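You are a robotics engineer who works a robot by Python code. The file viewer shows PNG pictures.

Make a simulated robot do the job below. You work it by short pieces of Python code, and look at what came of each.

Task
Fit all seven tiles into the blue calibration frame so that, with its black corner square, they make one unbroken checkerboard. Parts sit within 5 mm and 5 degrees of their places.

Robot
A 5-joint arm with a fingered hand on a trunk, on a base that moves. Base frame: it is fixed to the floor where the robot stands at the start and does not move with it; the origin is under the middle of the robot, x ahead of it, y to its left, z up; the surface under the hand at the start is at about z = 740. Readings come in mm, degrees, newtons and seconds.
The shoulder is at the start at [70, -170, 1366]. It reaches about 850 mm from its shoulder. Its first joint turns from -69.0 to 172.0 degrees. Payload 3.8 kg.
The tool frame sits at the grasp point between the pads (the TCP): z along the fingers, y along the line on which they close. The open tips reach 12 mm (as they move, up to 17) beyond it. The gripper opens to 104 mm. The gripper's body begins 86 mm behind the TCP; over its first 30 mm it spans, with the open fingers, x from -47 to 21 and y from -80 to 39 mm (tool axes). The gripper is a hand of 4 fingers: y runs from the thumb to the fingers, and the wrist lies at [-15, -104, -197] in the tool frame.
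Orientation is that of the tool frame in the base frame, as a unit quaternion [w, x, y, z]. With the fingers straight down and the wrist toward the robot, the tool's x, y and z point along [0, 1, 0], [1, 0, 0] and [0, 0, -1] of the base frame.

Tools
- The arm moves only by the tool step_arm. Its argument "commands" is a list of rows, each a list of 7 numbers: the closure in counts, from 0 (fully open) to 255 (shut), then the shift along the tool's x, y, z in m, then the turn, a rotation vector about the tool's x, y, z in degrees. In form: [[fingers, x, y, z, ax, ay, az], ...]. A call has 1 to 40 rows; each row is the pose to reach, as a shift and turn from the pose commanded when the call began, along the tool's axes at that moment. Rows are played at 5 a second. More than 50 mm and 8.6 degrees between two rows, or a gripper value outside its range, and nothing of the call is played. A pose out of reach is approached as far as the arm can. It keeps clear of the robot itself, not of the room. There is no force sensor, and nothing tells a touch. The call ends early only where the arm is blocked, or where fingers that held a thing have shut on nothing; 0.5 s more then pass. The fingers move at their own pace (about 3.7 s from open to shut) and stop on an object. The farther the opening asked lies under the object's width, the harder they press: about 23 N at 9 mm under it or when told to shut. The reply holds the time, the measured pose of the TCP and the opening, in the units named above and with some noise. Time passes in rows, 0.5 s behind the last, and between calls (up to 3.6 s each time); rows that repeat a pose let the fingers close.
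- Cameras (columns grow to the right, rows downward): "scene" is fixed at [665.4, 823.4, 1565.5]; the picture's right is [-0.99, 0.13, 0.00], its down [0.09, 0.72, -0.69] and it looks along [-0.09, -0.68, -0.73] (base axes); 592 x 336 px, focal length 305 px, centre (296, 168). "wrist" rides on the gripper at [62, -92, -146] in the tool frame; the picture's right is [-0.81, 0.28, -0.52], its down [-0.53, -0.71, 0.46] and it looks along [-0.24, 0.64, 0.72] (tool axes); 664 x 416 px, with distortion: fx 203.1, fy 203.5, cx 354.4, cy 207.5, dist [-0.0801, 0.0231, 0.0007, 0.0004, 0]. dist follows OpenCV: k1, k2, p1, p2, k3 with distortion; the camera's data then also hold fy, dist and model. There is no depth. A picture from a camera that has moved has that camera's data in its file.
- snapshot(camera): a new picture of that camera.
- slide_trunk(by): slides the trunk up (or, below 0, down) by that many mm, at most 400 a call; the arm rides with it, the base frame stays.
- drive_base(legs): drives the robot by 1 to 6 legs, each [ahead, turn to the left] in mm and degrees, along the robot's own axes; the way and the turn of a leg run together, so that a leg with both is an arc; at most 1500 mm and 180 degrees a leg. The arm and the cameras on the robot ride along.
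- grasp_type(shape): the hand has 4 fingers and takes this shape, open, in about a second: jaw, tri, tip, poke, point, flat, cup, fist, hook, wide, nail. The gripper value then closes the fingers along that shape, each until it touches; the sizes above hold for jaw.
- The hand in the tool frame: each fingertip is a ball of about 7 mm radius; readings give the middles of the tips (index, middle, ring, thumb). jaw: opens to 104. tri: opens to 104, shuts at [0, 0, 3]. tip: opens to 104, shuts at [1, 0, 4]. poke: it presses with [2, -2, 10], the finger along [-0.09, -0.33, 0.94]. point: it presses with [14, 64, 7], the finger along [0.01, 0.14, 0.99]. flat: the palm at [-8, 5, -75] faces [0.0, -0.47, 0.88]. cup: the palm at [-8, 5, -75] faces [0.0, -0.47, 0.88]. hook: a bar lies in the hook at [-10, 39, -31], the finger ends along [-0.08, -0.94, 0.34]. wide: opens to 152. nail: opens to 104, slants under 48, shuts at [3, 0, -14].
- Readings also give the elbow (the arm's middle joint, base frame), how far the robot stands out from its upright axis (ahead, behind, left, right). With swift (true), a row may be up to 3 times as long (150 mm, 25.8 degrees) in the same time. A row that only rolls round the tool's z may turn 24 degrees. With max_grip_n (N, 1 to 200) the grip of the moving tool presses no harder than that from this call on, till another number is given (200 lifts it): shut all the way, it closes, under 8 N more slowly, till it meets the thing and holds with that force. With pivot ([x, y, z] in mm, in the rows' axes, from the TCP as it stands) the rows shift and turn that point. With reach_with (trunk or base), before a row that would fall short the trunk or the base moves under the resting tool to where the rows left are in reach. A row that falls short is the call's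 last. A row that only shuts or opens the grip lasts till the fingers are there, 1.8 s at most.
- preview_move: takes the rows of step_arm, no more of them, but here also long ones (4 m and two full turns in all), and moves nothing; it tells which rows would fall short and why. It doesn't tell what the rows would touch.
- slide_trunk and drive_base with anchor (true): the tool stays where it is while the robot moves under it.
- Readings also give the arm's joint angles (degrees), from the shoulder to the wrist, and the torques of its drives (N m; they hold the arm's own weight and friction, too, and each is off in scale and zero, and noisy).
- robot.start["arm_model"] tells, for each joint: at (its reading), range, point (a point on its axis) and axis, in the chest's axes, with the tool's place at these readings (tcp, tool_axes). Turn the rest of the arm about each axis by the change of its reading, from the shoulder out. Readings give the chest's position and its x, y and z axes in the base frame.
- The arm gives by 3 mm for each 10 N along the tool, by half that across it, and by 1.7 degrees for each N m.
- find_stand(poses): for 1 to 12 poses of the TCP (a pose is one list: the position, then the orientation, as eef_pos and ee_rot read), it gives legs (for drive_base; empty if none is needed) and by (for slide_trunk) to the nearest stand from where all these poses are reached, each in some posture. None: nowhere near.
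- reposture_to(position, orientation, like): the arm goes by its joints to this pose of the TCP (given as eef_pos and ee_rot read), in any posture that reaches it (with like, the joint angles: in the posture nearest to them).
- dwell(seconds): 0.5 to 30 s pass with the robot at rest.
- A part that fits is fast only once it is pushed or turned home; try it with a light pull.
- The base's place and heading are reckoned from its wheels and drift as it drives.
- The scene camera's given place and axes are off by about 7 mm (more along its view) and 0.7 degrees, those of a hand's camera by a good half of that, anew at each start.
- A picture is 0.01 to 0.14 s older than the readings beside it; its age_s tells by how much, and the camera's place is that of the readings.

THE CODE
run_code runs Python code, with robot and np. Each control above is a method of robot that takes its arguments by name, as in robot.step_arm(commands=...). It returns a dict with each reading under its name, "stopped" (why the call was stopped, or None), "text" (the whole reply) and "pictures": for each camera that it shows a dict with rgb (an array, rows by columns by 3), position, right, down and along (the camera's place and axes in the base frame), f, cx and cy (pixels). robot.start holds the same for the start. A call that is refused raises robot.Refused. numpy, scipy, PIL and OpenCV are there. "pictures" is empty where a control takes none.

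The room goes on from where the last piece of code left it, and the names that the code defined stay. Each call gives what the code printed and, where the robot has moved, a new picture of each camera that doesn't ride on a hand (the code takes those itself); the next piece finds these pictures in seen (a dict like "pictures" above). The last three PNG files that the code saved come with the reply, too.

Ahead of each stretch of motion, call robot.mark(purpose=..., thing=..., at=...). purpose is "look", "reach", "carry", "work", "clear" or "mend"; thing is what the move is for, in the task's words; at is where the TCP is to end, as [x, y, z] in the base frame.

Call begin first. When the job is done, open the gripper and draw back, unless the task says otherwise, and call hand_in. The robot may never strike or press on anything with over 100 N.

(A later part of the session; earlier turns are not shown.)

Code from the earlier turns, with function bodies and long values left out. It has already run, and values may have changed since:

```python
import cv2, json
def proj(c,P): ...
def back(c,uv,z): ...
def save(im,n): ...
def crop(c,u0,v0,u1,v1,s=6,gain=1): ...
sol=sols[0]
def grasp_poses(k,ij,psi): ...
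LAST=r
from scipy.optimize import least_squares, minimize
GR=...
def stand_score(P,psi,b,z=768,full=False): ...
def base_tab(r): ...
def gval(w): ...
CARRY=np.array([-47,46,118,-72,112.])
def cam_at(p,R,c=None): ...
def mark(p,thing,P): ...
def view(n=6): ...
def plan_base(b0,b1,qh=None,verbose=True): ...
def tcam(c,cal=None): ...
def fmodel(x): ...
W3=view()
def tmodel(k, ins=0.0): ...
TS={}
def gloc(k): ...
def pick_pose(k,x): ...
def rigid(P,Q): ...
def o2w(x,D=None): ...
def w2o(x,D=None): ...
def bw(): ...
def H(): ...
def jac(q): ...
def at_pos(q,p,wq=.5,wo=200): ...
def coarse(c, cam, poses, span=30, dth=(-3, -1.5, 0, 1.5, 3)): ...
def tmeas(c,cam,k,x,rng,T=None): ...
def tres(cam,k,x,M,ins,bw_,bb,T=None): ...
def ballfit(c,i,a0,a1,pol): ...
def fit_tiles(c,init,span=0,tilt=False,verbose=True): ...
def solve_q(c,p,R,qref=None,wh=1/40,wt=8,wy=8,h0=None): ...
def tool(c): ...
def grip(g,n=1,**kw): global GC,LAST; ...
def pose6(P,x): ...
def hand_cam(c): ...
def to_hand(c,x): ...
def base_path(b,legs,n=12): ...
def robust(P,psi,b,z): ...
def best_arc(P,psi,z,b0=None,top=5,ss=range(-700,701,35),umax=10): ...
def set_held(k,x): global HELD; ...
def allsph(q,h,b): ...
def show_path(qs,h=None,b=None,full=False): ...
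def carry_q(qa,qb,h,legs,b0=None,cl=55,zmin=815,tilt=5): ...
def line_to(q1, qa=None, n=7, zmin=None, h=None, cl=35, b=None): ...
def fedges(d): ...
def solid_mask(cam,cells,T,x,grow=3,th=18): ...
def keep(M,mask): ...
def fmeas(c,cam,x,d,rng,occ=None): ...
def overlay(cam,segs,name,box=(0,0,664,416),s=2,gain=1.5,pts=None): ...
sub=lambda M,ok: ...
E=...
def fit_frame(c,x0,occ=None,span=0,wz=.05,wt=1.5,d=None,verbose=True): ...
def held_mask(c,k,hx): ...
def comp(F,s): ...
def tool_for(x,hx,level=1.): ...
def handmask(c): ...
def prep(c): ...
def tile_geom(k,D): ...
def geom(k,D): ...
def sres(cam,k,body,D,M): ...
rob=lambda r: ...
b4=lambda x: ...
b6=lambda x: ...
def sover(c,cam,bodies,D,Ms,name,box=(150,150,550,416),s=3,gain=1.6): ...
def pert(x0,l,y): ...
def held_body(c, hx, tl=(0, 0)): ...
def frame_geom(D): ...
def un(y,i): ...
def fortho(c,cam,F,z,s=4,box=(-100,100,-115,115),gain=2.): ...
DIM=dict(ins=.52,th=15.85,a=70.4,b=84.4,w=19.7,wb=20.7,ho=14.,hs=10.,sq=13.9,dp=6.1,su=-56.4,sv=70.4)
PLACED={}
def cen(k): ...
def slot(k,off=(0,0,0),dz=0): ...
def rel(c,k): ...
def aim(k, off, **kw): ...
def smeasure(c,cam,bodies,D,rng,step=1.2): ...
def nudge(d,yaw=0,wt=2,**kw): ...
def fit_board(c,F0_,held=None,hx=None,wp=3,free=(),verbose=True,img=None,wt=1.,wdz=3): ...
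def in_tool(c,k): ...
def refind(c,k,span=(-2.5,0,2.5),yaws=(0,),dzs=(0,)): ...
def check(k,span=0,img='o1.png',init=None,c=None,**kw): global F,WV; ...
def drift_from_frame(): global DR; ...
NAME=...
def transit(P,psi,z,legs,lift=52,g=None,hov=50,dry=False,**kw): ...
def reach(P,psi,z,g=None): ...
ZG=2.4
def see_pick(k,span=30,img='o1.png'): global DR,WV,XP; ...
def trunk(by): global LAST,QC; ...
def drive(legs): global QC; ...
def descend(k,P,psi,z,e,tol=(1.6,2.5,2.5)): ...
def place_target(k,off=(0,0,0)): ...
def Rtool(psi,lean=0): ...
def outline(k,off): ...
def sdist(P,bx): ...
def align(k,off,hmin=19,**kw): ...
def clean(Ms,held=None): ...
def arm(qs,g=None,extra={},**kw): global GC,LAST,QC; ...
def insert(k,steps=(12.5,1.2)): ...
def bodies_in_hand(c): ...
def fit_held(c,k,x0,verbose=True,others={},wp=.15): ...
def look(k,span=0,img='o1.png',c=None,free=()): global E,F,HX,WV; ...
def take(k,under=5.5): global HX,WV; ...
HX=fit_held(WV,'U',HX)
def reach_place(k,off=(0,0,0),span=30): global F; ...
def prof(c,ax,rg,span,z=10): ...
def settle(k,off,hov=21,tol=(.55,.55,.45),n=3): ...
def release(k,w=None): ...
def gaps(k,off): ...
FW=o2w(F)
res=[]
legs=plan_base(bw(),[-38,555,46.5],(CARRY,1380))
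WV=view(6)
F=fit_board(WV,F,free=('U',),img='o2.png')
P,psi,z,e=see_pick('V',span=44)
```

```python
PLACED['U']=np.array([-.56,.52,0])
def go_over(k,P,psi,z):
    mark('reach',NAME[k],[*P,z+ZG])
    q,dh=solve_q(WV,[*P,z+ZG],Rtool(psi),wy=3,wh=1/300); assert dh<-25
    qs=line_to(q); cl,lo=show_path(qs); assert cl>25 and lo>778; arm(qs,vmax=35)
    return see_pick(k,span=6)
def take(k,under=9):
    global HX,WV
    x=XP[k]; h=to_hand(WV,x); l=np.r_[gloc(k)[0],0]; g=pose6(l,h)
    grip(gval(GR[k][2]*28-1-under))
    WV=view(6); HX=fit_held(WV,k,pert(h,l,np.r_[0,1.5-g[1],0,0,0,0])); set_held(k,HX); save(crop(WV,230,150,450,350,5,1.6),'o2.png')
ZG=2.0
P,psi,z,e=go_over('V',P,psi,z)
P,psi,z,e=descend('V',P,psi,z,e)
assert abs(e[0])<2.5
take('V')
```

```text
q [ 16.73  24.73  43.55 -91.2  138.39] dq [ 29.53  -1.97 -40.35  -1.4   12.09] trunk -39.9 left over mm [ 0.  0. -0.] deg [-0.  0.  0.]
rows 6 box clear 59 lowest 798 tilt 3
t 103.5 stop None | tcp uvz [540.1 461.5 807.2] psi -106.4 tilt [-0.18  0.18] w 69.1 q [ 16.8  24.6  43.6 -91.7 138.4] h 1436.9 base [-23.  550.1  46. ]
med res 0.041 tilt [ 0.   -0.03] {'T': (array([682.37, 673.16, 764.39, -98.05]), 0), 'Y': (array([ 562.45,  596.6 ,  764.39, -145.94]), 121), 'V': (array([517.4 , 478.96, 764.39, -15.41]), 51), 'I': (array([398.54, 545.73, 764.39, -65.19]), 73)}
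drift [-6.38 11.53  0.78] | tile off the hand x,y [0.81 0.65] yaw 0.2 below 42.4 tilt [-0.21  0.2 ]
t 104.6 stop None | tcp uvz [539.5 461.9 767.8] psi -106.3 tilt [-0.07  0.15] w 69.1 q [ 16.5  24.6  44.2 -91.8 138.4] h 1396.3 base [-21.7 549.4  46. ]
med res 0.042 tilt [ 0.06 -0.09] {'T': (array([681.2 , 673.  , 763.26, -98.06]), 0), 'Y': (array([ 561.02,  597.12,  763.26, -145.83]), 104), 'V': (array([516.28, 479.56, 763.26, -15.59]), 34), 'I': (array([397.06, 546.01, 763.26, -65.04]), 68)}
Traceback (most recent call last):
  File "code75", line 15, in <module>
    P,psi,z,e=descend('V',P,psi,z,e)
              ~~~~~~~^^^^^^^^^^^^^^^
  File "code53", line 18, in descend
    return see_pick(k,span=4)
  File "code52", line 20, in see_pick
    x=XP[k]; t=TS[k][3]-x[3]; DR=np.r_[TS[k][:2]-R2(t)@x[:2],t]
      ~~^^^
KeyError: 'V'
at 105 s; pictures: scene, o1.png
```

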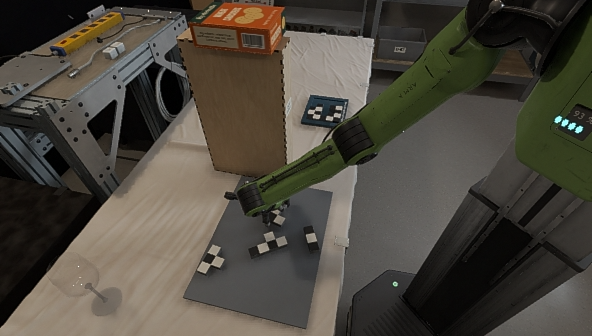

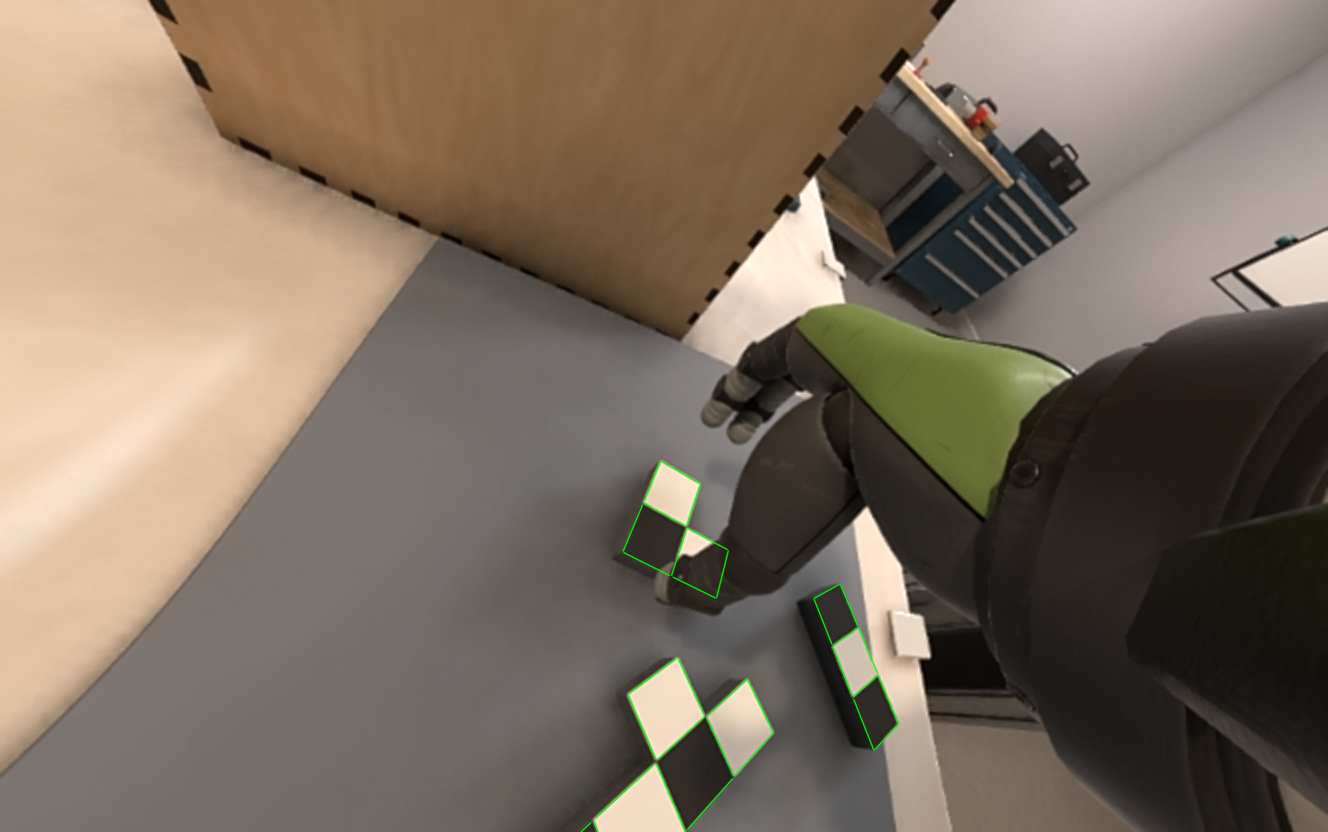

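```python
XP['V']=np.array([516.1,479.5,763.26,-15.35]); print(pose6(np.r_[gloc('V')[0],0],to_hand(WV,XP['V'])),LAST['fingertips'])
im=crop(WV,230,150,450,350,5,1.6).copy(); m=cv2.resize(WV['m'][150:350,230:450],None,fx=5,fy=5,interpolation=cv2.INTER_NEAREST); cv2.drawContours(im,cv2.findContours(m,cv2.RETR_LIST,cv2.CHAIN_APPROX_NONE)[0],-1,(255,255,0),1); save(im,'o1.png')
```

```text
[1.08 0.02 2.21] [[9.6, 43.4, 3.8], [-7.7, 42.9, 3.6], [-24.9, -6.6, -55.3], [-0.3, -43.9, 2.4]]
at 105 s; pictures: o1.png
```

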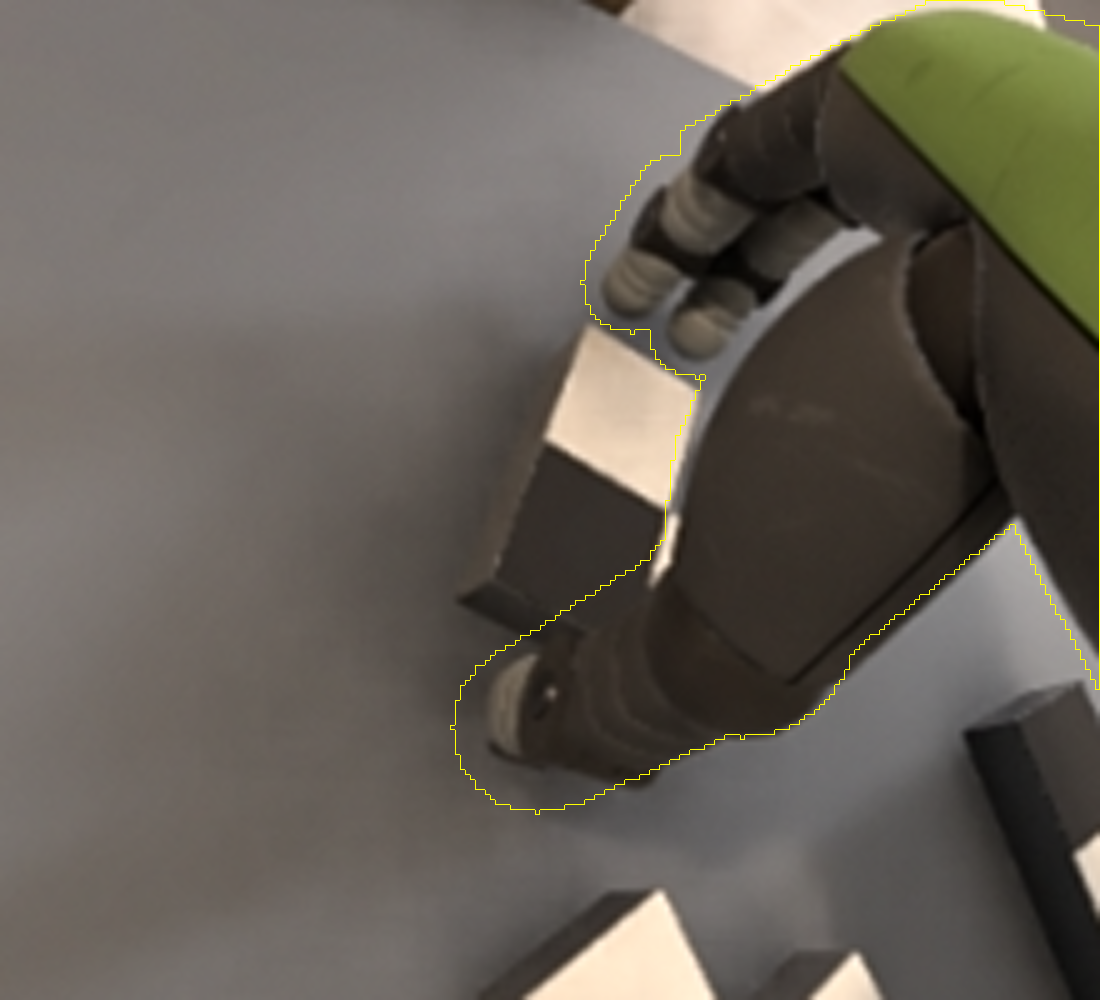

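```python
def handmask(c):
    m=np.zeros((416,664),np.uint8); ft=np.array(c['r']['fingertips']); cc=cam_at(np.zeros(3),np.eye(3)); o=np.clip((-ft[3][1]-20)/24,0,1.6)
    cv2.fillPoly(m,[np.round([(664,145),(540,178),(420,148),(394,160),(366,176),(364,200),(375,218),(368,231),(364,245),(363-o,256),(360-3*o,264+2*o),(366-3*o,284+10*o),(378,289+8*o),(392,286+5*o),(432,254),(452,292),(485,316),(500,360),(555,416),(664,416)]).astype(np.int32)],1)
    for i,(root,w) in {0:((366,190),18),1:((384,206),18)}.items(): cv2.line(m,tuple(int(t) for t in proj(cc,ft[i])),root,1,w)
    cv2.line(m,tuple(int(t) for t in proj(cc,ft[3])+[1,1]),(372,int(270+7*o)),1,int(27+2*o))
    m[:3]=1;m[-3:]=1;m[:,:3]=1;m[:,-3:]=1
    return m
def fit_held(c,k,x0,verbose=True,others={},wp=.15):
    cam=hand_cam(c); l=np.r_[gloc(k)[0],0]; best=None; z0=pose6(l,x0)[2]
    for a in(0,-3.5,3.5):
        y=np.r_[0,0,0,0,0,a]
        for rng in((2.5,1.5,1.25) if a==0 else(3,2,1.5,1.25)):
            M=clean({k:smeasure(c,cam,dict(others,**{k:b6(pert(x0,l,y))}),DIM,rng)[k]},k)[k]
            s=least_squares(lambda y:np.r_[rob(sres(cam,k,b6(pert(x0,l,y)),DIM,M))*M[4],(z0+y[2]-ZREF)*.8,y*([.02,.02,1,1,.5,.01] if rng>2 else np.r_[1,1,3,2.5,2.5,.5]*wp)],y); y=s.x
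        sc=(M[4]*np.exp(-(sres(cam,k,b6(pert(x0,l,y)),DIM,M)/.25)**2)).sum()
        if best is None or sc>best[0]+2: best=(sc,y,M,s)
    sc,y,M,s=best; x=pert(x0,l,y)
    if verbose: print('held: grip pt',pose6(l,x),'change',y,'n %d fit %.2f'%(len(M[0]),sc/M[4].sum()),'sd',.1*np.sqrt(np.diag(np.linalg.inv(s.jac.T@s.jac))))
    c['Mh']=M; return x
def see_held(k,img='o2.png'):
    global WV,HX
    WV=view(6); HX=fit_held(WV,k,HX); set_held(k,HX); sover(WV,hand_cam(WV),{k:b6(HX)},DIM,{k:WV['Mh']},img,(250,160,450,350),5)
def take(k,under=9):
    global HX,WV,ZREF
    x=XP[k]; h=to_hand(WV,x); l=np.r_[gloc(k)[0],0]; g=pose6(l,h); ZREF=g[2]-.7
    grip(gval(GR[k][2]*28-1-under)); ft=np.array(LAST['fingertips']); yc=(ft[0,1]+ft[1,1])/4+ft[3,1]/2+1.9
    HX=pert(h,l,np.r_[0,yc-g[1],-.7,0,0,0]); see_held(k)
take('V')
pp,ppsi=place_target('V'); print(pp,ppsi,bw())
for b in([-70,340,31],[-60,360,29],[-50,380,26],[-80,330,33],[-40,400,24],[-40,420,22]):
    print(b,robust(pp[:2],ppsi,b,pp[2]),stand_score(pp[:2],ppsi,b,pp[2],True))
    best_arc(*pick_pose('I',TS['I']),767,b0=np.array(b,float),ss=[0],top=1); best_arc(*grasp_poses('I',*GR['I'][:2])[1],769,b0=np.array(b,float),ss=[0],top=1)
    best_arc(*pick_pose('T',TS['T']),767,b0=np.array(b,float),ss=[0],top=1); best_arc(*grasp_poses('T',*GR['T'][:2])[1],769,b0=np.array(b,float),ss=[0],top=1)
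    best_arc(*pick_pose('Y',TS['Y']),767,b0=np.array(b,float),ss=[0],top=1)
```

```text
t 105.9 stop None | tcp uvz [539.2 461.9 767.4] psi -106.3 tilt [-0.07  0.15] w 48.0 q [ 16.5  24.6  44.1 -91.7 138.4] h 1396.4 base [-21.5 549.2  46. ]
[[9.4, 31.9, 3.7], [-9.3, 31.8, 4.2], [-25.4, -7.4, -61.4], [-0.6, -33.2, 2.8]]
held: grip pt [1.09 1.56 1.55] change [ 0.01  0.34  0.04 -0.12  0.2   0.48] n 69 fit 0.85 sd [0.05 0.07 0.1  0.2  0.19 0.11]
[ 418.63 -151.72  767.04] 0.39534353817152007 [-35.44 560.43  46.76]
[-70, 340, 31] 1.2 (1.2, array([-47.8 ,  63.52,  57.2 ,  12.78,  87.35]), np.float64(1305.996898771403), np.float64(346.6724478342582), np.float64(0.25060749214541106))
leg 0 42.0 -> [-70. 340.  73.] robust 1.12 score 1.20 [-29.  41. 118. -70.  74.] 1258 box 152 slope -0.098
leg 0 -21.0 -> [-70. 340.  10.] robust 0.94 score 1.19 [ 20.  40.  56. -77.  86.] 1262 box 274 slope -0.095
leg 0 45.0 -> [-70. 340.  76.] robust 0.82 score 1.07 [ 28.  39.  48. -66.  68.] 1241 box 137 slope -0.086
leg 0 6.0 -> [-70. 340.  37.] robust 1.12 score 1.20 [-51.  71.  48.  19. 101.] 1248 box 314 slope 0.416
leg 0 48.0 -> [-70. 340.  79.] robust 1.05 score 1.20 [ 11.  31.  57. -91. 122.] 1351 box 166 slope -0.098
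[-60, 360, 29] 1.2 (1.2, array([-48.54,  65.29,  56.35,  15.15,  87.64]), np.float64(1295.2931651459387), np.float64(346.67212970191616), np.float64(0.2883637538471306))
leg 0 41.0 -> [-60. 360.  70.] robust 1.16 score 1.20 [-30.  41. 123. -73.  72.] 1241 box 152 slope -0.102
leg 0 -19.0 -> [-60. 360.  10.] robust 1.01 score 1.20 [ 20.  40.  49. -71.  85.] 1285 box 271 slope -0.108
leg 0 47.0 -> [-60. 360.  76.] robust 0.98 score 1.20 [ 23.  38.  47. -62.  70.] 1277 box 138 slope -0.096
leg 0 5.0 -> [-60. 360.  34.] robust 1.08 score 1.16 [-52.  74.  48.  21. 101.] 1234 box 309 slope 0.478
leg 0 50.0 -> [-60. 360.  79.] robust 0.90 score 1.20 [  8.  31.  57. -88. 123.] 1374 box 167 slope -0.103
[-50, 380, 26] 1.2 (1.2, array([-49.69,  68.48,  57.03,  16.73,  88.61]), np.float64(1279.0071140791047), np.float64(346.07261338708406), np.float64(0.35578395747738417))
leg 0 41.0 -> [-50. 380.  67.] robust 0.87 score 1.20 [-31.  41. 128. -75.  70.] 1224 box 154 slope -0.106
leg 0 -16.0 -> [-50. 380.  10.] robust 0.70 score 1.05 [ 22.  40.  41. -64.  84.] 1301 box 265 slope -0.128
leg 0 50.0 -> [-50. 380.  76.] robust 1.00 score 1.20 [ 19.  38.  48. -59.  73.] 1306 box 139 slope -0.102
leg 0 5.0 -> [-50. 380.  31.] robust 1.05 score 1.11 [-53.  77.  48.  23. 102.] 1219 box 303 slope 0.645
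leg 0 50.0 -> [-50. 380.  76.] robust 0.92 score 1.17 [  4.  31.  69. -95. 123.] 1350 box 152 slope -0.094
[-80, 330, 33] 1.2 (1.2, array([-47.19,  62.25,  55.94,  12.56,  87.56]), np.float64(1311.5762701934284), np.float64(346.6714165138256), np.float64(0.23397835299355432))
leg 0 37.0 -> [-80. 330.  70.] robust 1.06 score 1.14 [-22.  36. 115. -70.  65.] 1263 box 171 slope -0.091
leg 0 -20.0 -> [-80. 330.  13.] robust 1.05 score 1.20 [ 20.  40.  50. -73.  88.] 1286 box 274 slope -0.110
leg 0 43.0 -> [-80. 330.  76.] robust 0.66 score 0.99 [ 31.  40.  47. -68.  65.] 1216 box 140 slope -0.079
leg 0 4.0 -> [-80. 330.  37.] robust 1.07 score 1.16 [-52.  73.  50.  18. 103.] 1244 box 314 slope 0.405
leg 0 46.0 -> [-80. 330.  79.] robust 1.00 score 1.20 [ 13.  32.  57. -93. 120.] 1337 box 169 slope -0.097
[-40, 400, 24] 1.2 (1.2, array([-50.28,  70.41,  55.75,  19.43,  89.01]), np.float64(1266.6805265383266), np.float64(338.0571429931834), np.float64(0.4076598897703756))
leg 0 40.0 -> [-40. 400.  64.] robust 0.50 score 0.96 [-32.  41. 133. -77.  67.] 1209 box 157 slope -0.106
leg 0 -14.0 -> [-40. 400.  10.] robust 0.37 score 0.73 [ 24.  41.  33. -58.  83.] 1311 box 255 slope -0.166
leg 0 52.0 -> [-40. 400.  76.] robust 1.04 score 1.20 [ 15.  37.  49. -57.  76.] 1329 box 139 slope -0.105
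leg 0 4.0 -> [-40. 400.  28.] robust 1.03 score 1.07 [-53.  80.  48.  25. 102.] 1203 box 297 slope 0.704
leg 0 52.0 -> [-40. 400.  76.] robust 0.92 score 1.20 [  1.  30.  69. -92. 124.] 1370 box 151 slope -0.098
[-40, 420, 22] 1.1773823725993917 (1.2, array([-51.22,  74.  ,  54.4 ,  22.26,  91.12]), np.float64(1244.8914181287946), np.float64(337.5561636902315), np.float64(0.4766598225388678))
leg 0 36.0 -> [-40. 420.  58.] robust 0.49 score 0.99 [-28.  34. 132. -77.  56.] 1210 box 178 slope -0.094
leg 0 -12.0 -> [-40. 420.  10.] robust -1.00 score 0.46 [ 28.  42.  26. -54.  80.] 1303 box 243 slope -0.206
leg 0 51.0 -> [-40. 420.  73.] robust 1.10 score 1.20 [ 14.  37.  54. -59.  74.] 1321 box 135 slope -0.097
leg 0 6.0 -> [-40. 420.  28.] robust 0.94 score 1.04 [-53.  80.  43.  30. 103.] 1184 box 288 slope 0.788
leg 0 51.0 -> [-40. 420.  73.] robust 0.82 score 1.20 [ -1.  30.  76. -97. 123.] 1347 box 147 slope -0.096
at 106 s; pictures: scene, o2.png
```

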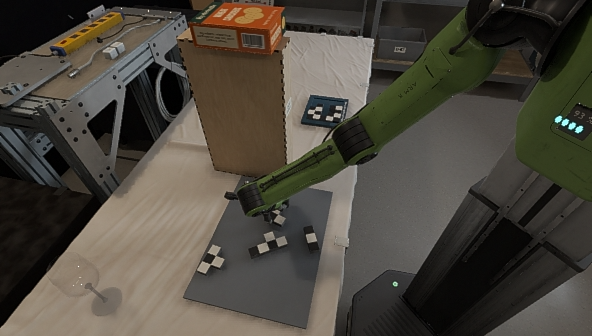

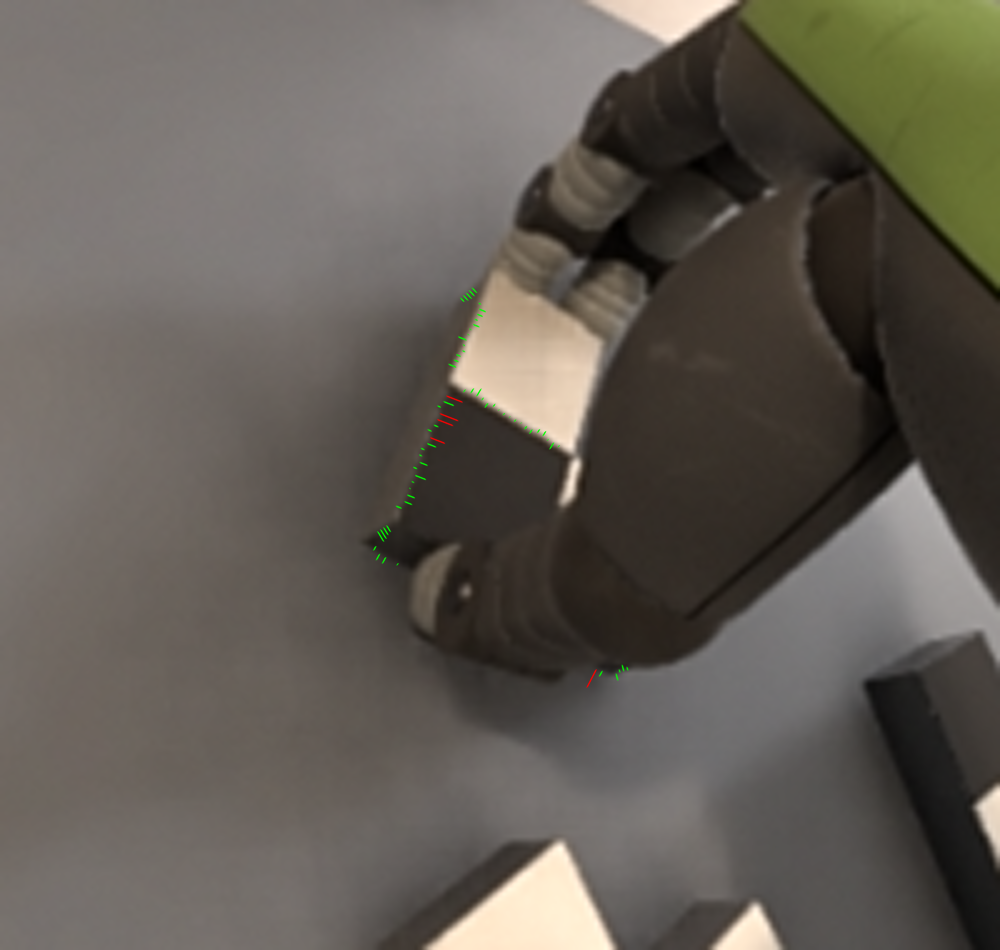

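```python
_hm=handmask
def handmask(c):
    m=_hm(c); o=np.clip((-c['r']['fingertips'][3][1]-20)/24,0,1.6); cv2.circle(m,(int(377-2*o),int(275+8*o)),int(16+4*min(o*2,1)),1,-1); return m
mark('carry',NAME['V'],[*w2o([*pp[:2],0])[:2],pp[2]])
trunk(48); see_held('V')
legs=plan_base(bw(),[-62,355,29],(CARRY,H()))
transit(pp[:2],ppsi,pp[2],legs,lift=0,zmin=822)
OFF=(-.1,-.1,0); print(gaps('V',OFF))
F=w2o(FW); look('V',span=40); print(F-w2o(FW))
```

```text
t 107.0 stop None | tcp uvz [539.1 459.1 814.5] psi -106.3 tilt [-0.18  0.18] w 49.3 q [ 16.6  24.6  43.9 -91.6 138.4] h 1444.1 base [-21.9 549.9  46. ]
held: grip pt [1.13 0.84 1.56] change [ 0.05 -0.72  0.01  0.32  0.36 -0.26] n 96 fit 0.89 sd [0.04 0.06 0.1  0.22 0.14 0.09]
legs [[-222.0, 72.0], [-0.0, -89.8]] clear 52
stand [-62. 355.  29.] (1.2, array([-48.59,  65.43,  57.47,  14.06,  87.78]), np.float64(1296.0035761908744), np.float64(346.67266815462716), np.float64(0.28776233203085283))
carry [-30.  31.  94. -80. 122.] [ 174. -432.  822.] psi -110.0
rows 8 box clear 42 lowest 793 tilt 5
t 109.2 stop None | tcp uvz [410.7 375.1 820.8] psi -64.3 tilt [-1.16 -4.86] w 49.5 q [-29.6  30.6  94.  -79.9 121.5] h 1444.1 base [-21.9 550.   46. ]
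t 116.4 stop None | tcp uvz [311.6  54.1 821.9] psi -81.3 tilt [-1.19 -4.82] w 49.7 q [-29.6  30.5  93.9 -79.8 121.6] h 1444.2 base [-50.  346.7  29. ]
{'near': 0.59, 'right': 0.59, 'U': 1.66}
held: grip pt [1.32 1.11 1.55] change [ 0.18  0.26 -0.01 -0.05 -0.9   0.3 ] n 107 fit 0.89 sd [0.03 0.06 0.09 0.19 0.08 0.06]
frame [ 469.72 -120.79  755.55   -0.41    0.2     0.03    0.04] {'F': '662/0.93', 'N': '158/0.91', 'L': '104/0.94', 'U': '121/0.97', 'V': '107/0.89'} {'N': array([ 0.66,  0.43, -0.04]), 'L': array([0.4 , 0.65, 0.03]), 'U': array([-0.55,  0.53, -0.02])}
  V off its place: du -121.60 dv 227.39 yaw -80.60 | height 53.6 (lowest 50.1) tilt [2.66 5.52]
[ 3.33  5.28  0.06 -0.3 ]
at 116 s; pictures: scene, o2.png, o1.png
```

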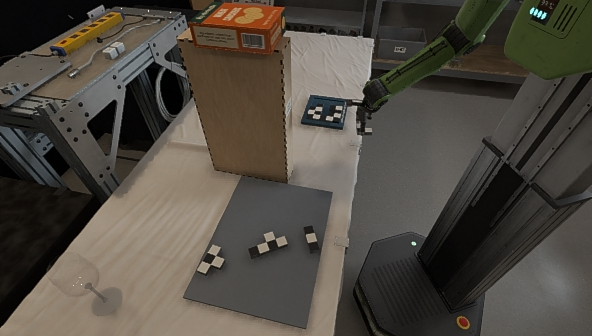

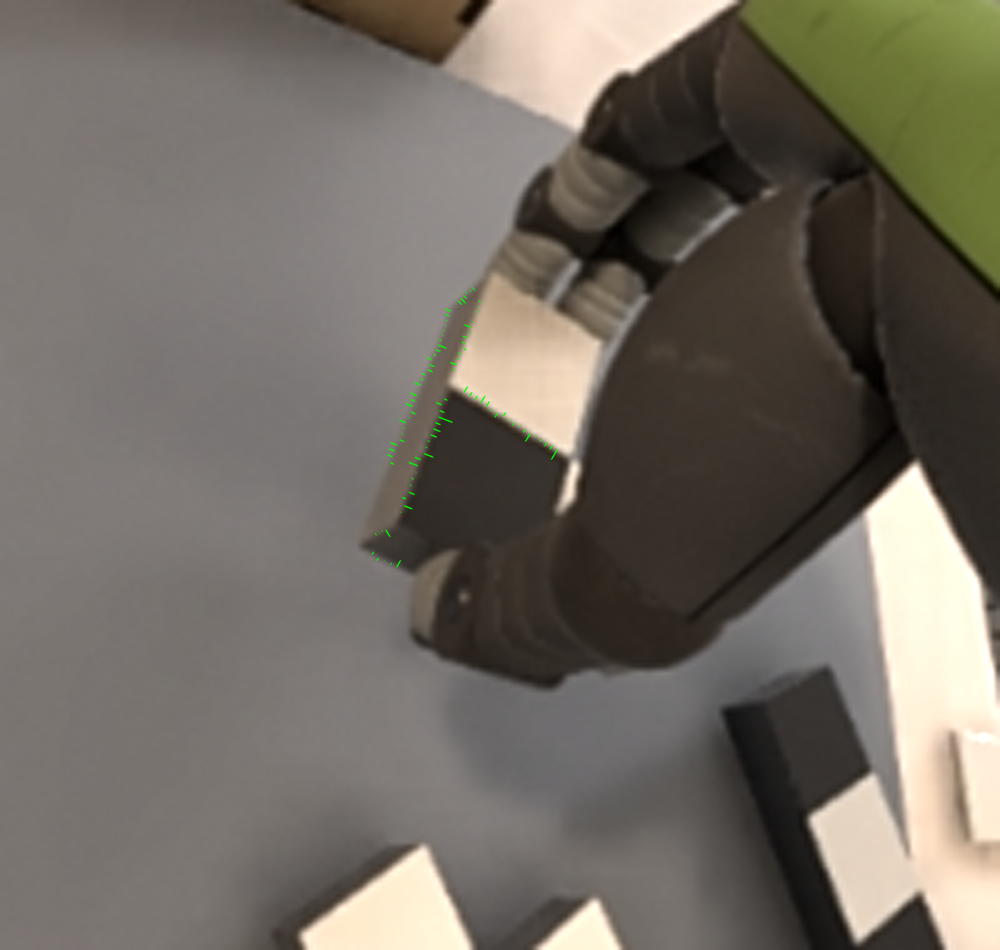

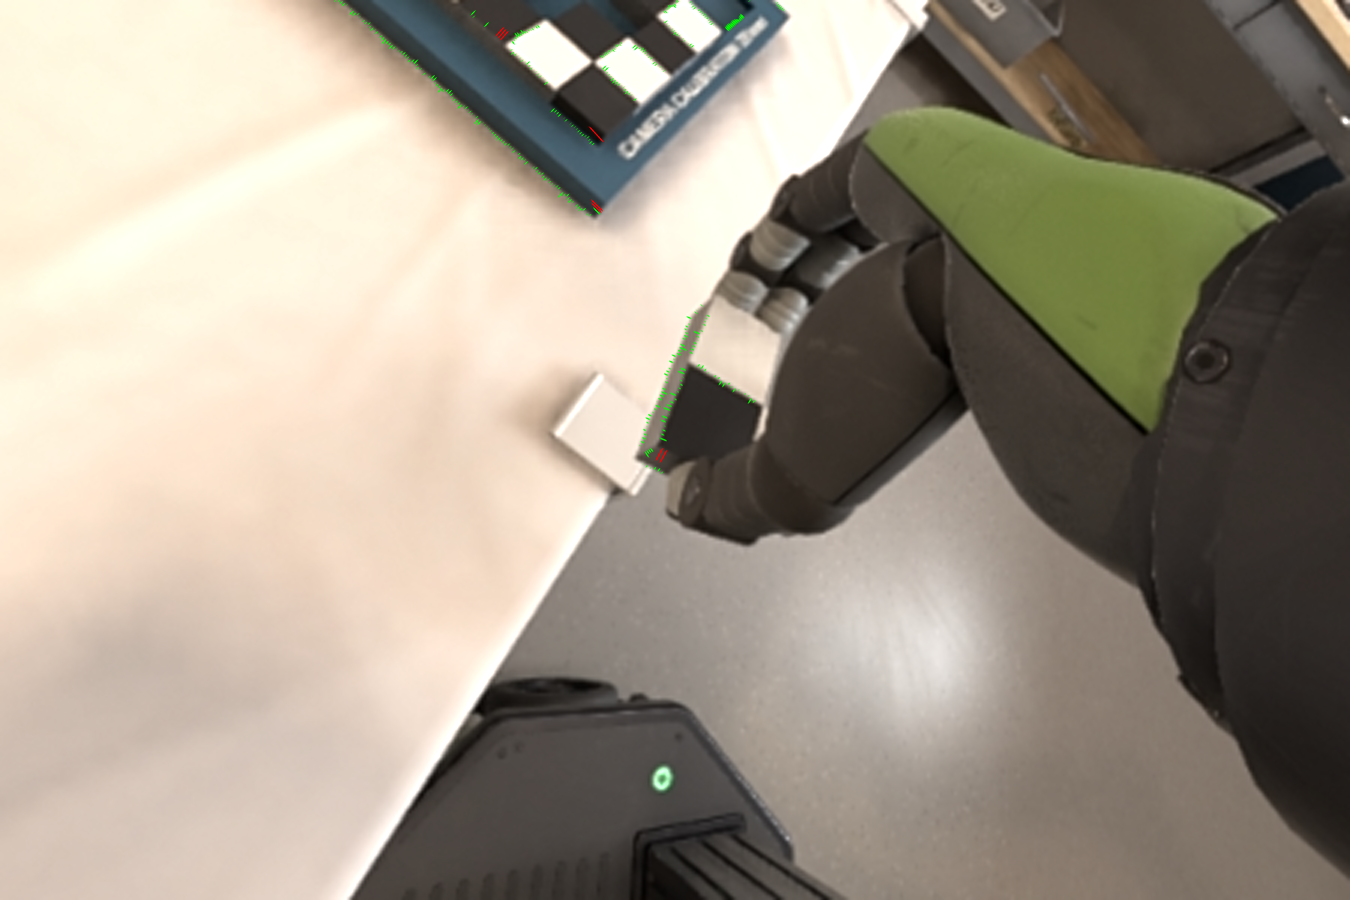

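```python
def over_place(k,off):
    p,R=tool_for(comp(F,slot(k,off)),HX); mark('carry',NAME[k],p); f=stand_score(p[:2],R,base_tab(LAST),p[2],True); print(f)
    q,dh=aim(k,off,wt=3,wh=1/400); assert dh<-24 and np.abs(q-f[1]).max()<8
    qs=line_to(q); cl,lo=show_path(qs); assert cl>25 and lo>772
    arm(qs); look(k,span=10)
OFF=(0,.3,0)
over_place('V',OFF)
settle('V',OFF,hov=20)
```

```text
(1.2, array([-47.67,  64.18,  56.33,  14.38,  87.28]), np.float64(1300.6884543124252), np.float64(347.8364077046024), np.float64(0.2673283632277321))
q [-47.29  63.86  56.23  14.3   86.87] dq [-17.69  33.36 -37.67  94.1  -34.73] trunk -141.2 left over mm [-0.  0.  0.] deg [-0. -0. -0.]
rows 13 box clear 149 lowest 798 tilt 4
t 119.5 stop None | tcp uvz [ 426.3 -161.   909.1] psi -0.6 tilt [0.12 1.05] w 50.0 q [-46.7  63.4  56.   14.3  86.1] h 1446.9 base [-51.9 347.8  29. ]
held: grip pt [1.19 1.04 1.51] change [-0.12 -0.07 -0.04 -0.41  0.39  0.15] n 72 fit 0.89 sd [0.04 0.06 0.1  0.16 0.16 0.07]
frame [ 471.57 -119.77  755.69   -0.36    0.19    0.1    -0.05] {'F': '365/0.93', 'N': '187/0.91', 'L': '119/0.90', 'U': '155/0.91', 'V': '72/0.89'} {'N': array([0.66, 0.47, 0.01]), 'L': array([0.38, 0.64, 0.05]), 'U': array([-0.6 ,  0.52, -0.01])}
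  V off its place: du -1.04 dv 0.66 yaw -0.11 | height 141.7 (lowest 141.3) tilt [ 0.31 -0.85]
q [-48.85  65.36  57.45  13.54  88.48] dq [-1.57  1.5   1.21 -0.76  1.6 ] trunk -146.8 left over mm [-0.  0.  0.] deg [-0. -0. -0.]
t 121.4 stop None | tcp uvz [ 426.8 -161.5  786.3] psi -0.6 tilt [0.15 0.8 ] w 50.0 q [-47.1  63.8  56.2  14.3  86.7] h 1322.6 base [-52.2 348.1  29. ]
held: grip pt [1.1  1.08 1.54] change [-0.1   0.04  0.02 -0.2   0.46 -0.16] n 91 fit 0.86 sd [0.04 0.06 0.09 0.17 0.15 0.09]
frame [ 472.39 -119.68  756.67   -0.4     0.09    0.07   -0.01] {'F': '508/0.92', 'N': '192/0.91', 'L': '124/0.93', 'U': '191/0.80', 'V': '91/0.86'} {'N': array([ 0.65,  0.5 , -0.02]), 'L': array([0.41, 0.65, 0.03]), 'U': array([-0.6 ,  0.54, -0.01])}
  V off its place: du -0.63 dv 0.32 yaw 0.01 | height 19.6 (lowest 18.9) tilt [ 0.88 -0.84]
q [-48.53  65.06  57.9   12.47  87.78] dq [-1.43  1.26  1.7  -1.83  1.08] trunk -22.8 left over mm [-0.  0.  0.] deg [-0.01 -0.01 -0.  ]
t 122.2 stop None | tcp uvz [ 427.6 -159.9  789.8] psi -0.7 tilt [-0.79 -0.26] w 50.0 q [-48.7  65.1  58.3  12.   87.7] h 1322.5 base [-51.7 347.8  29. ]
held: grip pt [1.11 1.08 1.53] change [ 0.02 -0.   -0.   -0.18  0.17 -0.04] n 80 fit 0.87 sd [0.03 0.06 0.1  0.17 0.15 0.09]
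frame [ 473.7  -119.61  756.66   -0.41    0.18    0.09   -0.01] {'F': '508/0.92', 'N': '192/0.91', 'L': '124/0.93', 'U': '182/0.79', 'V': '81/0.87'} {'N': array([ 0.65,  0.5 , -0.02]), 'L': array([0.41, 0.63, 0.03]), 'U': array([-0.59,  0.54, -0.03])}
  V off its place: du -0.30 dv 1.12 yaw 0.11 | height 22.0 (lowest 22.1) tilt [-0.02 -0.05]
q [-48.63  65.2   57.82  12.54  88.05] dq [-0.1   0.14 -0.08  0.07  0.26] trunk -22.8 left over mm [-0.  0.  0.] deg [-0.01 -0.01 -0.  ]
t 122.7 stop None | tcp uvz [ 426.8 -162.3  790.8] psi -0.7 tilt [-0.79 -0.26] w 50.0 q [-48.7  65.1  58.   12.3  87.8] h 1322.5 base [-51.8 347.8  29. ]
held: grip pt [1.1  1.08 1.54] change [-0.02  0.01  0.01 -0.08 -0.   -0.05] n 95 fit 0.86 sd [0.03 0.06 0.09 0.17 0.15 0.09]
frame [ 472.78 -119.25  754.86   -0.43    0.19    0.01   -0.01] {'F': '511/0.91', 'N': '192/0.90', 'L': '124/0.93', 'U': '203/0.82', 'V': '95/0.86'} {'N': array([ 0.65,  0.47, -0.02]), 'L': array([0.42, 0.63, 0.04]), 'U': array([-0.59,  0.52, -0.01])}
  V off its place: du -0.06 dv -0.42 yaw 0.12 | height 22.8 (lowest 22.9) tilt [-0.05 -0.12]
q [-48.83  65.36  58.12  12.29  88.38] dq [-0.2   0.16  0.29 -0.25  0.34] trunk -23.1 left over mm [-0.  0.  0.] deg [-0.01 -0.01 -0.  ]
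t 123.6 stop None | tcp uvz [ 428.2 -162.1  791.8] psi -1.2 tilt [-0.54 -0.23] w 50.0 q [-49.   65.4  58.4  11.9  88.6] h 1322.5 base [-51.8 347.8  29. ]
held: grip pt [1.09 1.09 1.54] change [-0.01  0.    0.   -0.02  0.06 -0.06] n 94 fit 0.87 sd [0.03 0.06 0.09 0.16 0.14 0.08]
frame [ 471.6  -119.43  756.65   -0.39    0.17    0.11   -0.01] {'F': '511/0.91', 'N': '193/0.90', 'L': '124/0.93', 'U': '200/0.82', 'V': '94/0.87'} {'N': array([ 0.66,  0.48, -0.03]), 'L': array([0.4 , 0.64, 0.03]), 'U': array([-0.59,  0.54, -0.01])}
  V off its place: du -0.20 dv 0.21 yaw -0.32 | height 23.3 (lowest 23.3) tilt [0.2  0.03]
{'near': 0.32, 'right': 0.87, 'U': 1.23}
at 124 s; pictures: scene, o1.png
```

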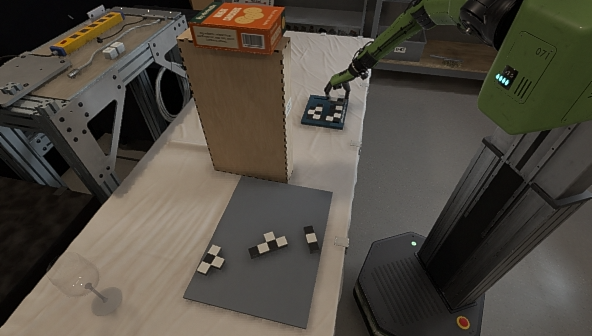

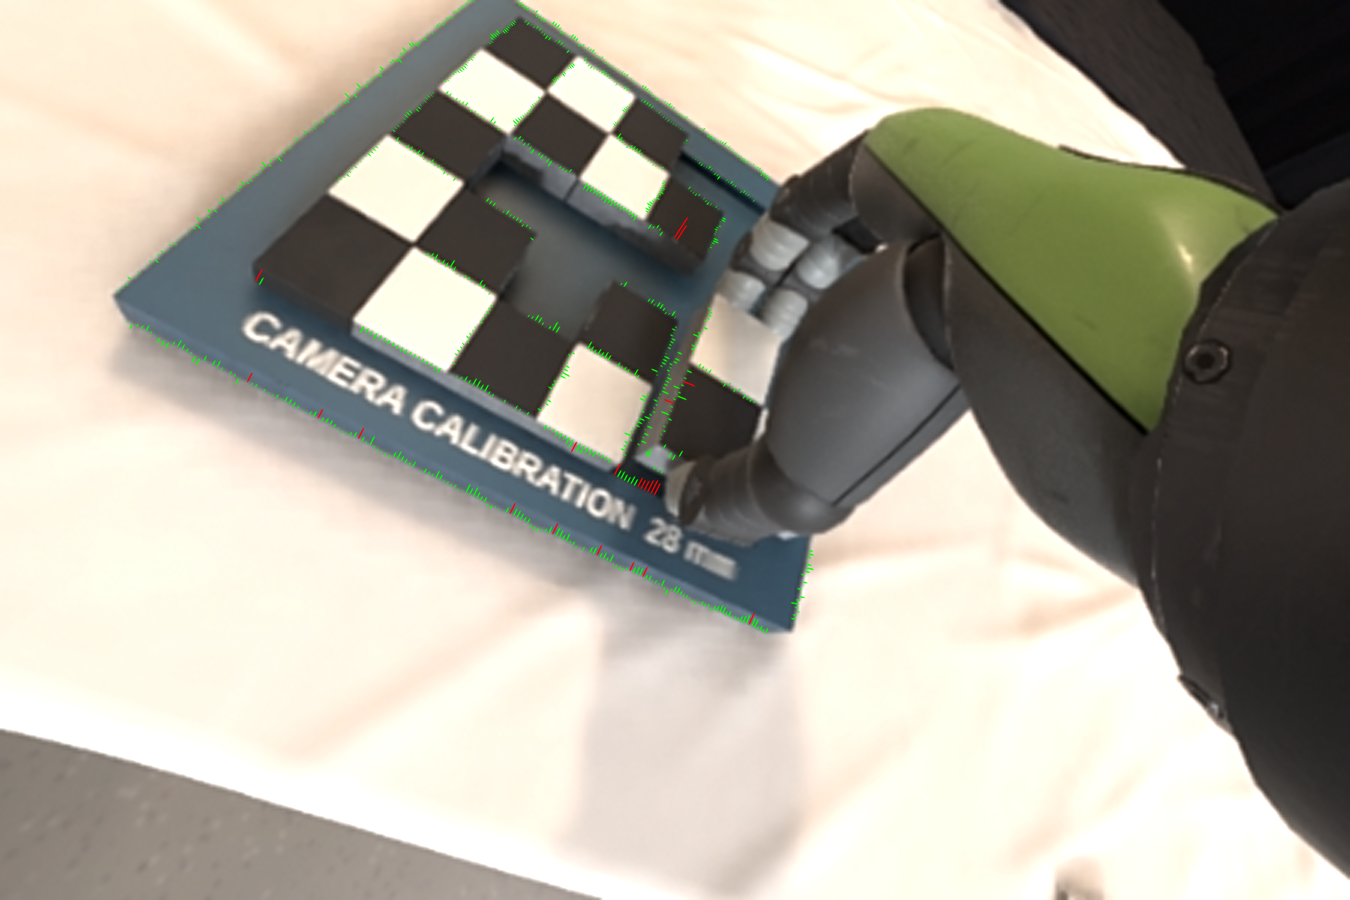

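```python
ok=insert('V',steps=(8,))
if ok and min(gaps('V',E[:3]).values())>.1:
    if insert('V',steps=(2.,)): release('V')
```

```text
t 124.5 stop None | tcp uvz [ 427.8 -160.7  776.7] psi -0.9 tilt [-0.73 -0.36] w 49.5 q [-48.9  65.3  58.3  12.   88.4] h 1308.1 base [-51.8 347.5  29. ]
held: grip pt [0.45 1.15 1.49] change [-0.64  0.07 -0.06  0.11  0.26 -1.21] n 52 fit 0.88 sd [0.04 0.07 0.11 0.18 0.24 0.1 ]
frame [ 471.62 -118.18  756.49   -0.37    0.26    0.05   -0.02] {'F': '502/0.91', 'N': '194/0.89', 'L': '125/0.93', 'U': '180/0.79', 'V': '52/0.88'} {'N': array([ 0.66,  0.49, -0.02]), 'L': array([0.41, 0.64, 0.03]), 'U': array([-0.6 ,  0.53, -0.01])}
  V off its place: du -0.18 dv -0.01 yaw 1.03 | height 8.4 (lowest 8.3) tilt [0.45 0.09]
{'near': 0.1, 'right': 0.28, 'U': 0.99} [-2.28, 10.61, -0.25, -3.09, -0.06, 0.11, 0.14]
at 124 s; pictures: scene, o1.png
```

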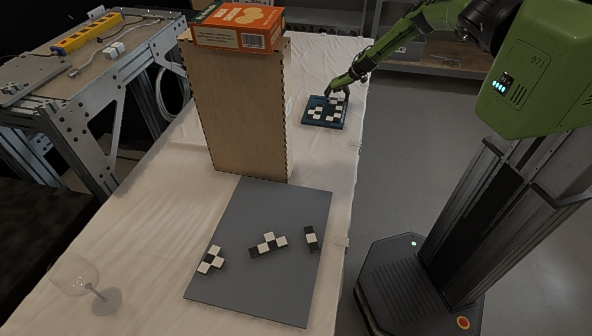

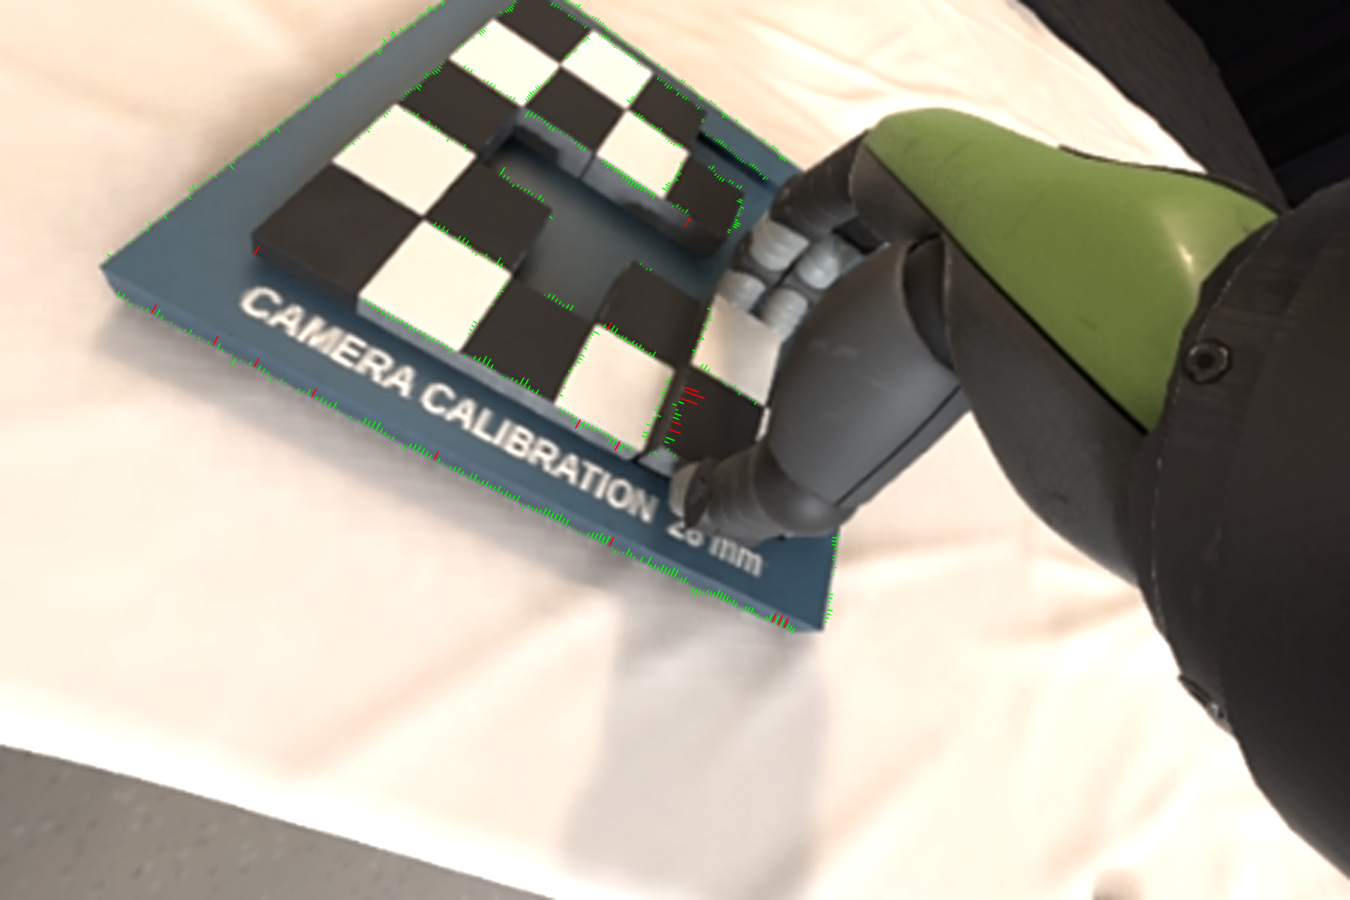

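```python
if insert('V',steps=(2.,)): release('V')
```

```text
t 125.1 stop None | tcp uvz [ 427.1 -160.8  769.1] psi -1.1 tilt [-0.7 -0.2] w 49.5 q [-48.5  65.   58.1  12.   87.9] h 1304.4 base [-49.8 347.7  29. ]
held: grip pt [0.69 1.13 1.48] change [ 0.24 -0.02 -0.01 -0.15  0.03  0.65] n 32 fit 0.91 sd [0.06 0.07 0.11 0.21 0.26 0.24]
frame [ 471.62 -119.13  755.94   -0.3     0.24    0.08    0.  ] {'F': '507/0.90', 'N': '182/0.89', 'L': '126/0.93', 'U': '185/0.79', 'V': '33/0.91'} {'N': array([ 0.65,  0.49, -0.01]), 'L': array([0.4 , 0.63, 0.02]), 'U': array([-0.58,  0.55,  0.01])}
  V off its place: du 0.12 dv 0.04 yaw 0.36 | height 2.1 (lowest 2.0) tilt [ 0.43 -0.23]
{'near': 0.67, 'right': 0.59, 'U': 1.32} [-2.32, 10.14, -0.21, -3.44, -0.06, 0.1, 0.16]
t 126.5 stop None | tcp uvz [ 426.7 -160.6  769.2] psi -1.1 tilt [-0.7 -0.2] w 65.3 q [-48.5  64.9  58.2  11.9  88. ] h 1304.5 base [-50. 348.  29.]
[[8.8, 39.4, 3.8], [-8.6, 40.0, 4.3], [-25.1, -7.1, -56.5], [0.2, -39.9, 2.4]]
frame [ 471.76 -119.18  756.11   -0.29    0.22    0.07   -0.01] {'F': '506/0.92', 'N': '182/0.89', 'L': '125/0.91', 'U': '193/0.81', 'V': '30/0.93'} {'N': array([ 0.65,  0.5 , -0.02]), 'L': array([0.41, 0.64, 0.02]), 'U': array([-0.59,  0.54, -0.  ]), 'V': array([-0.05, -2.35, -0.13])}
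{'near': 0.57, 'right': -1.67, 'U': 3.86}
at 127 s; pictures: scene, o1.png
```

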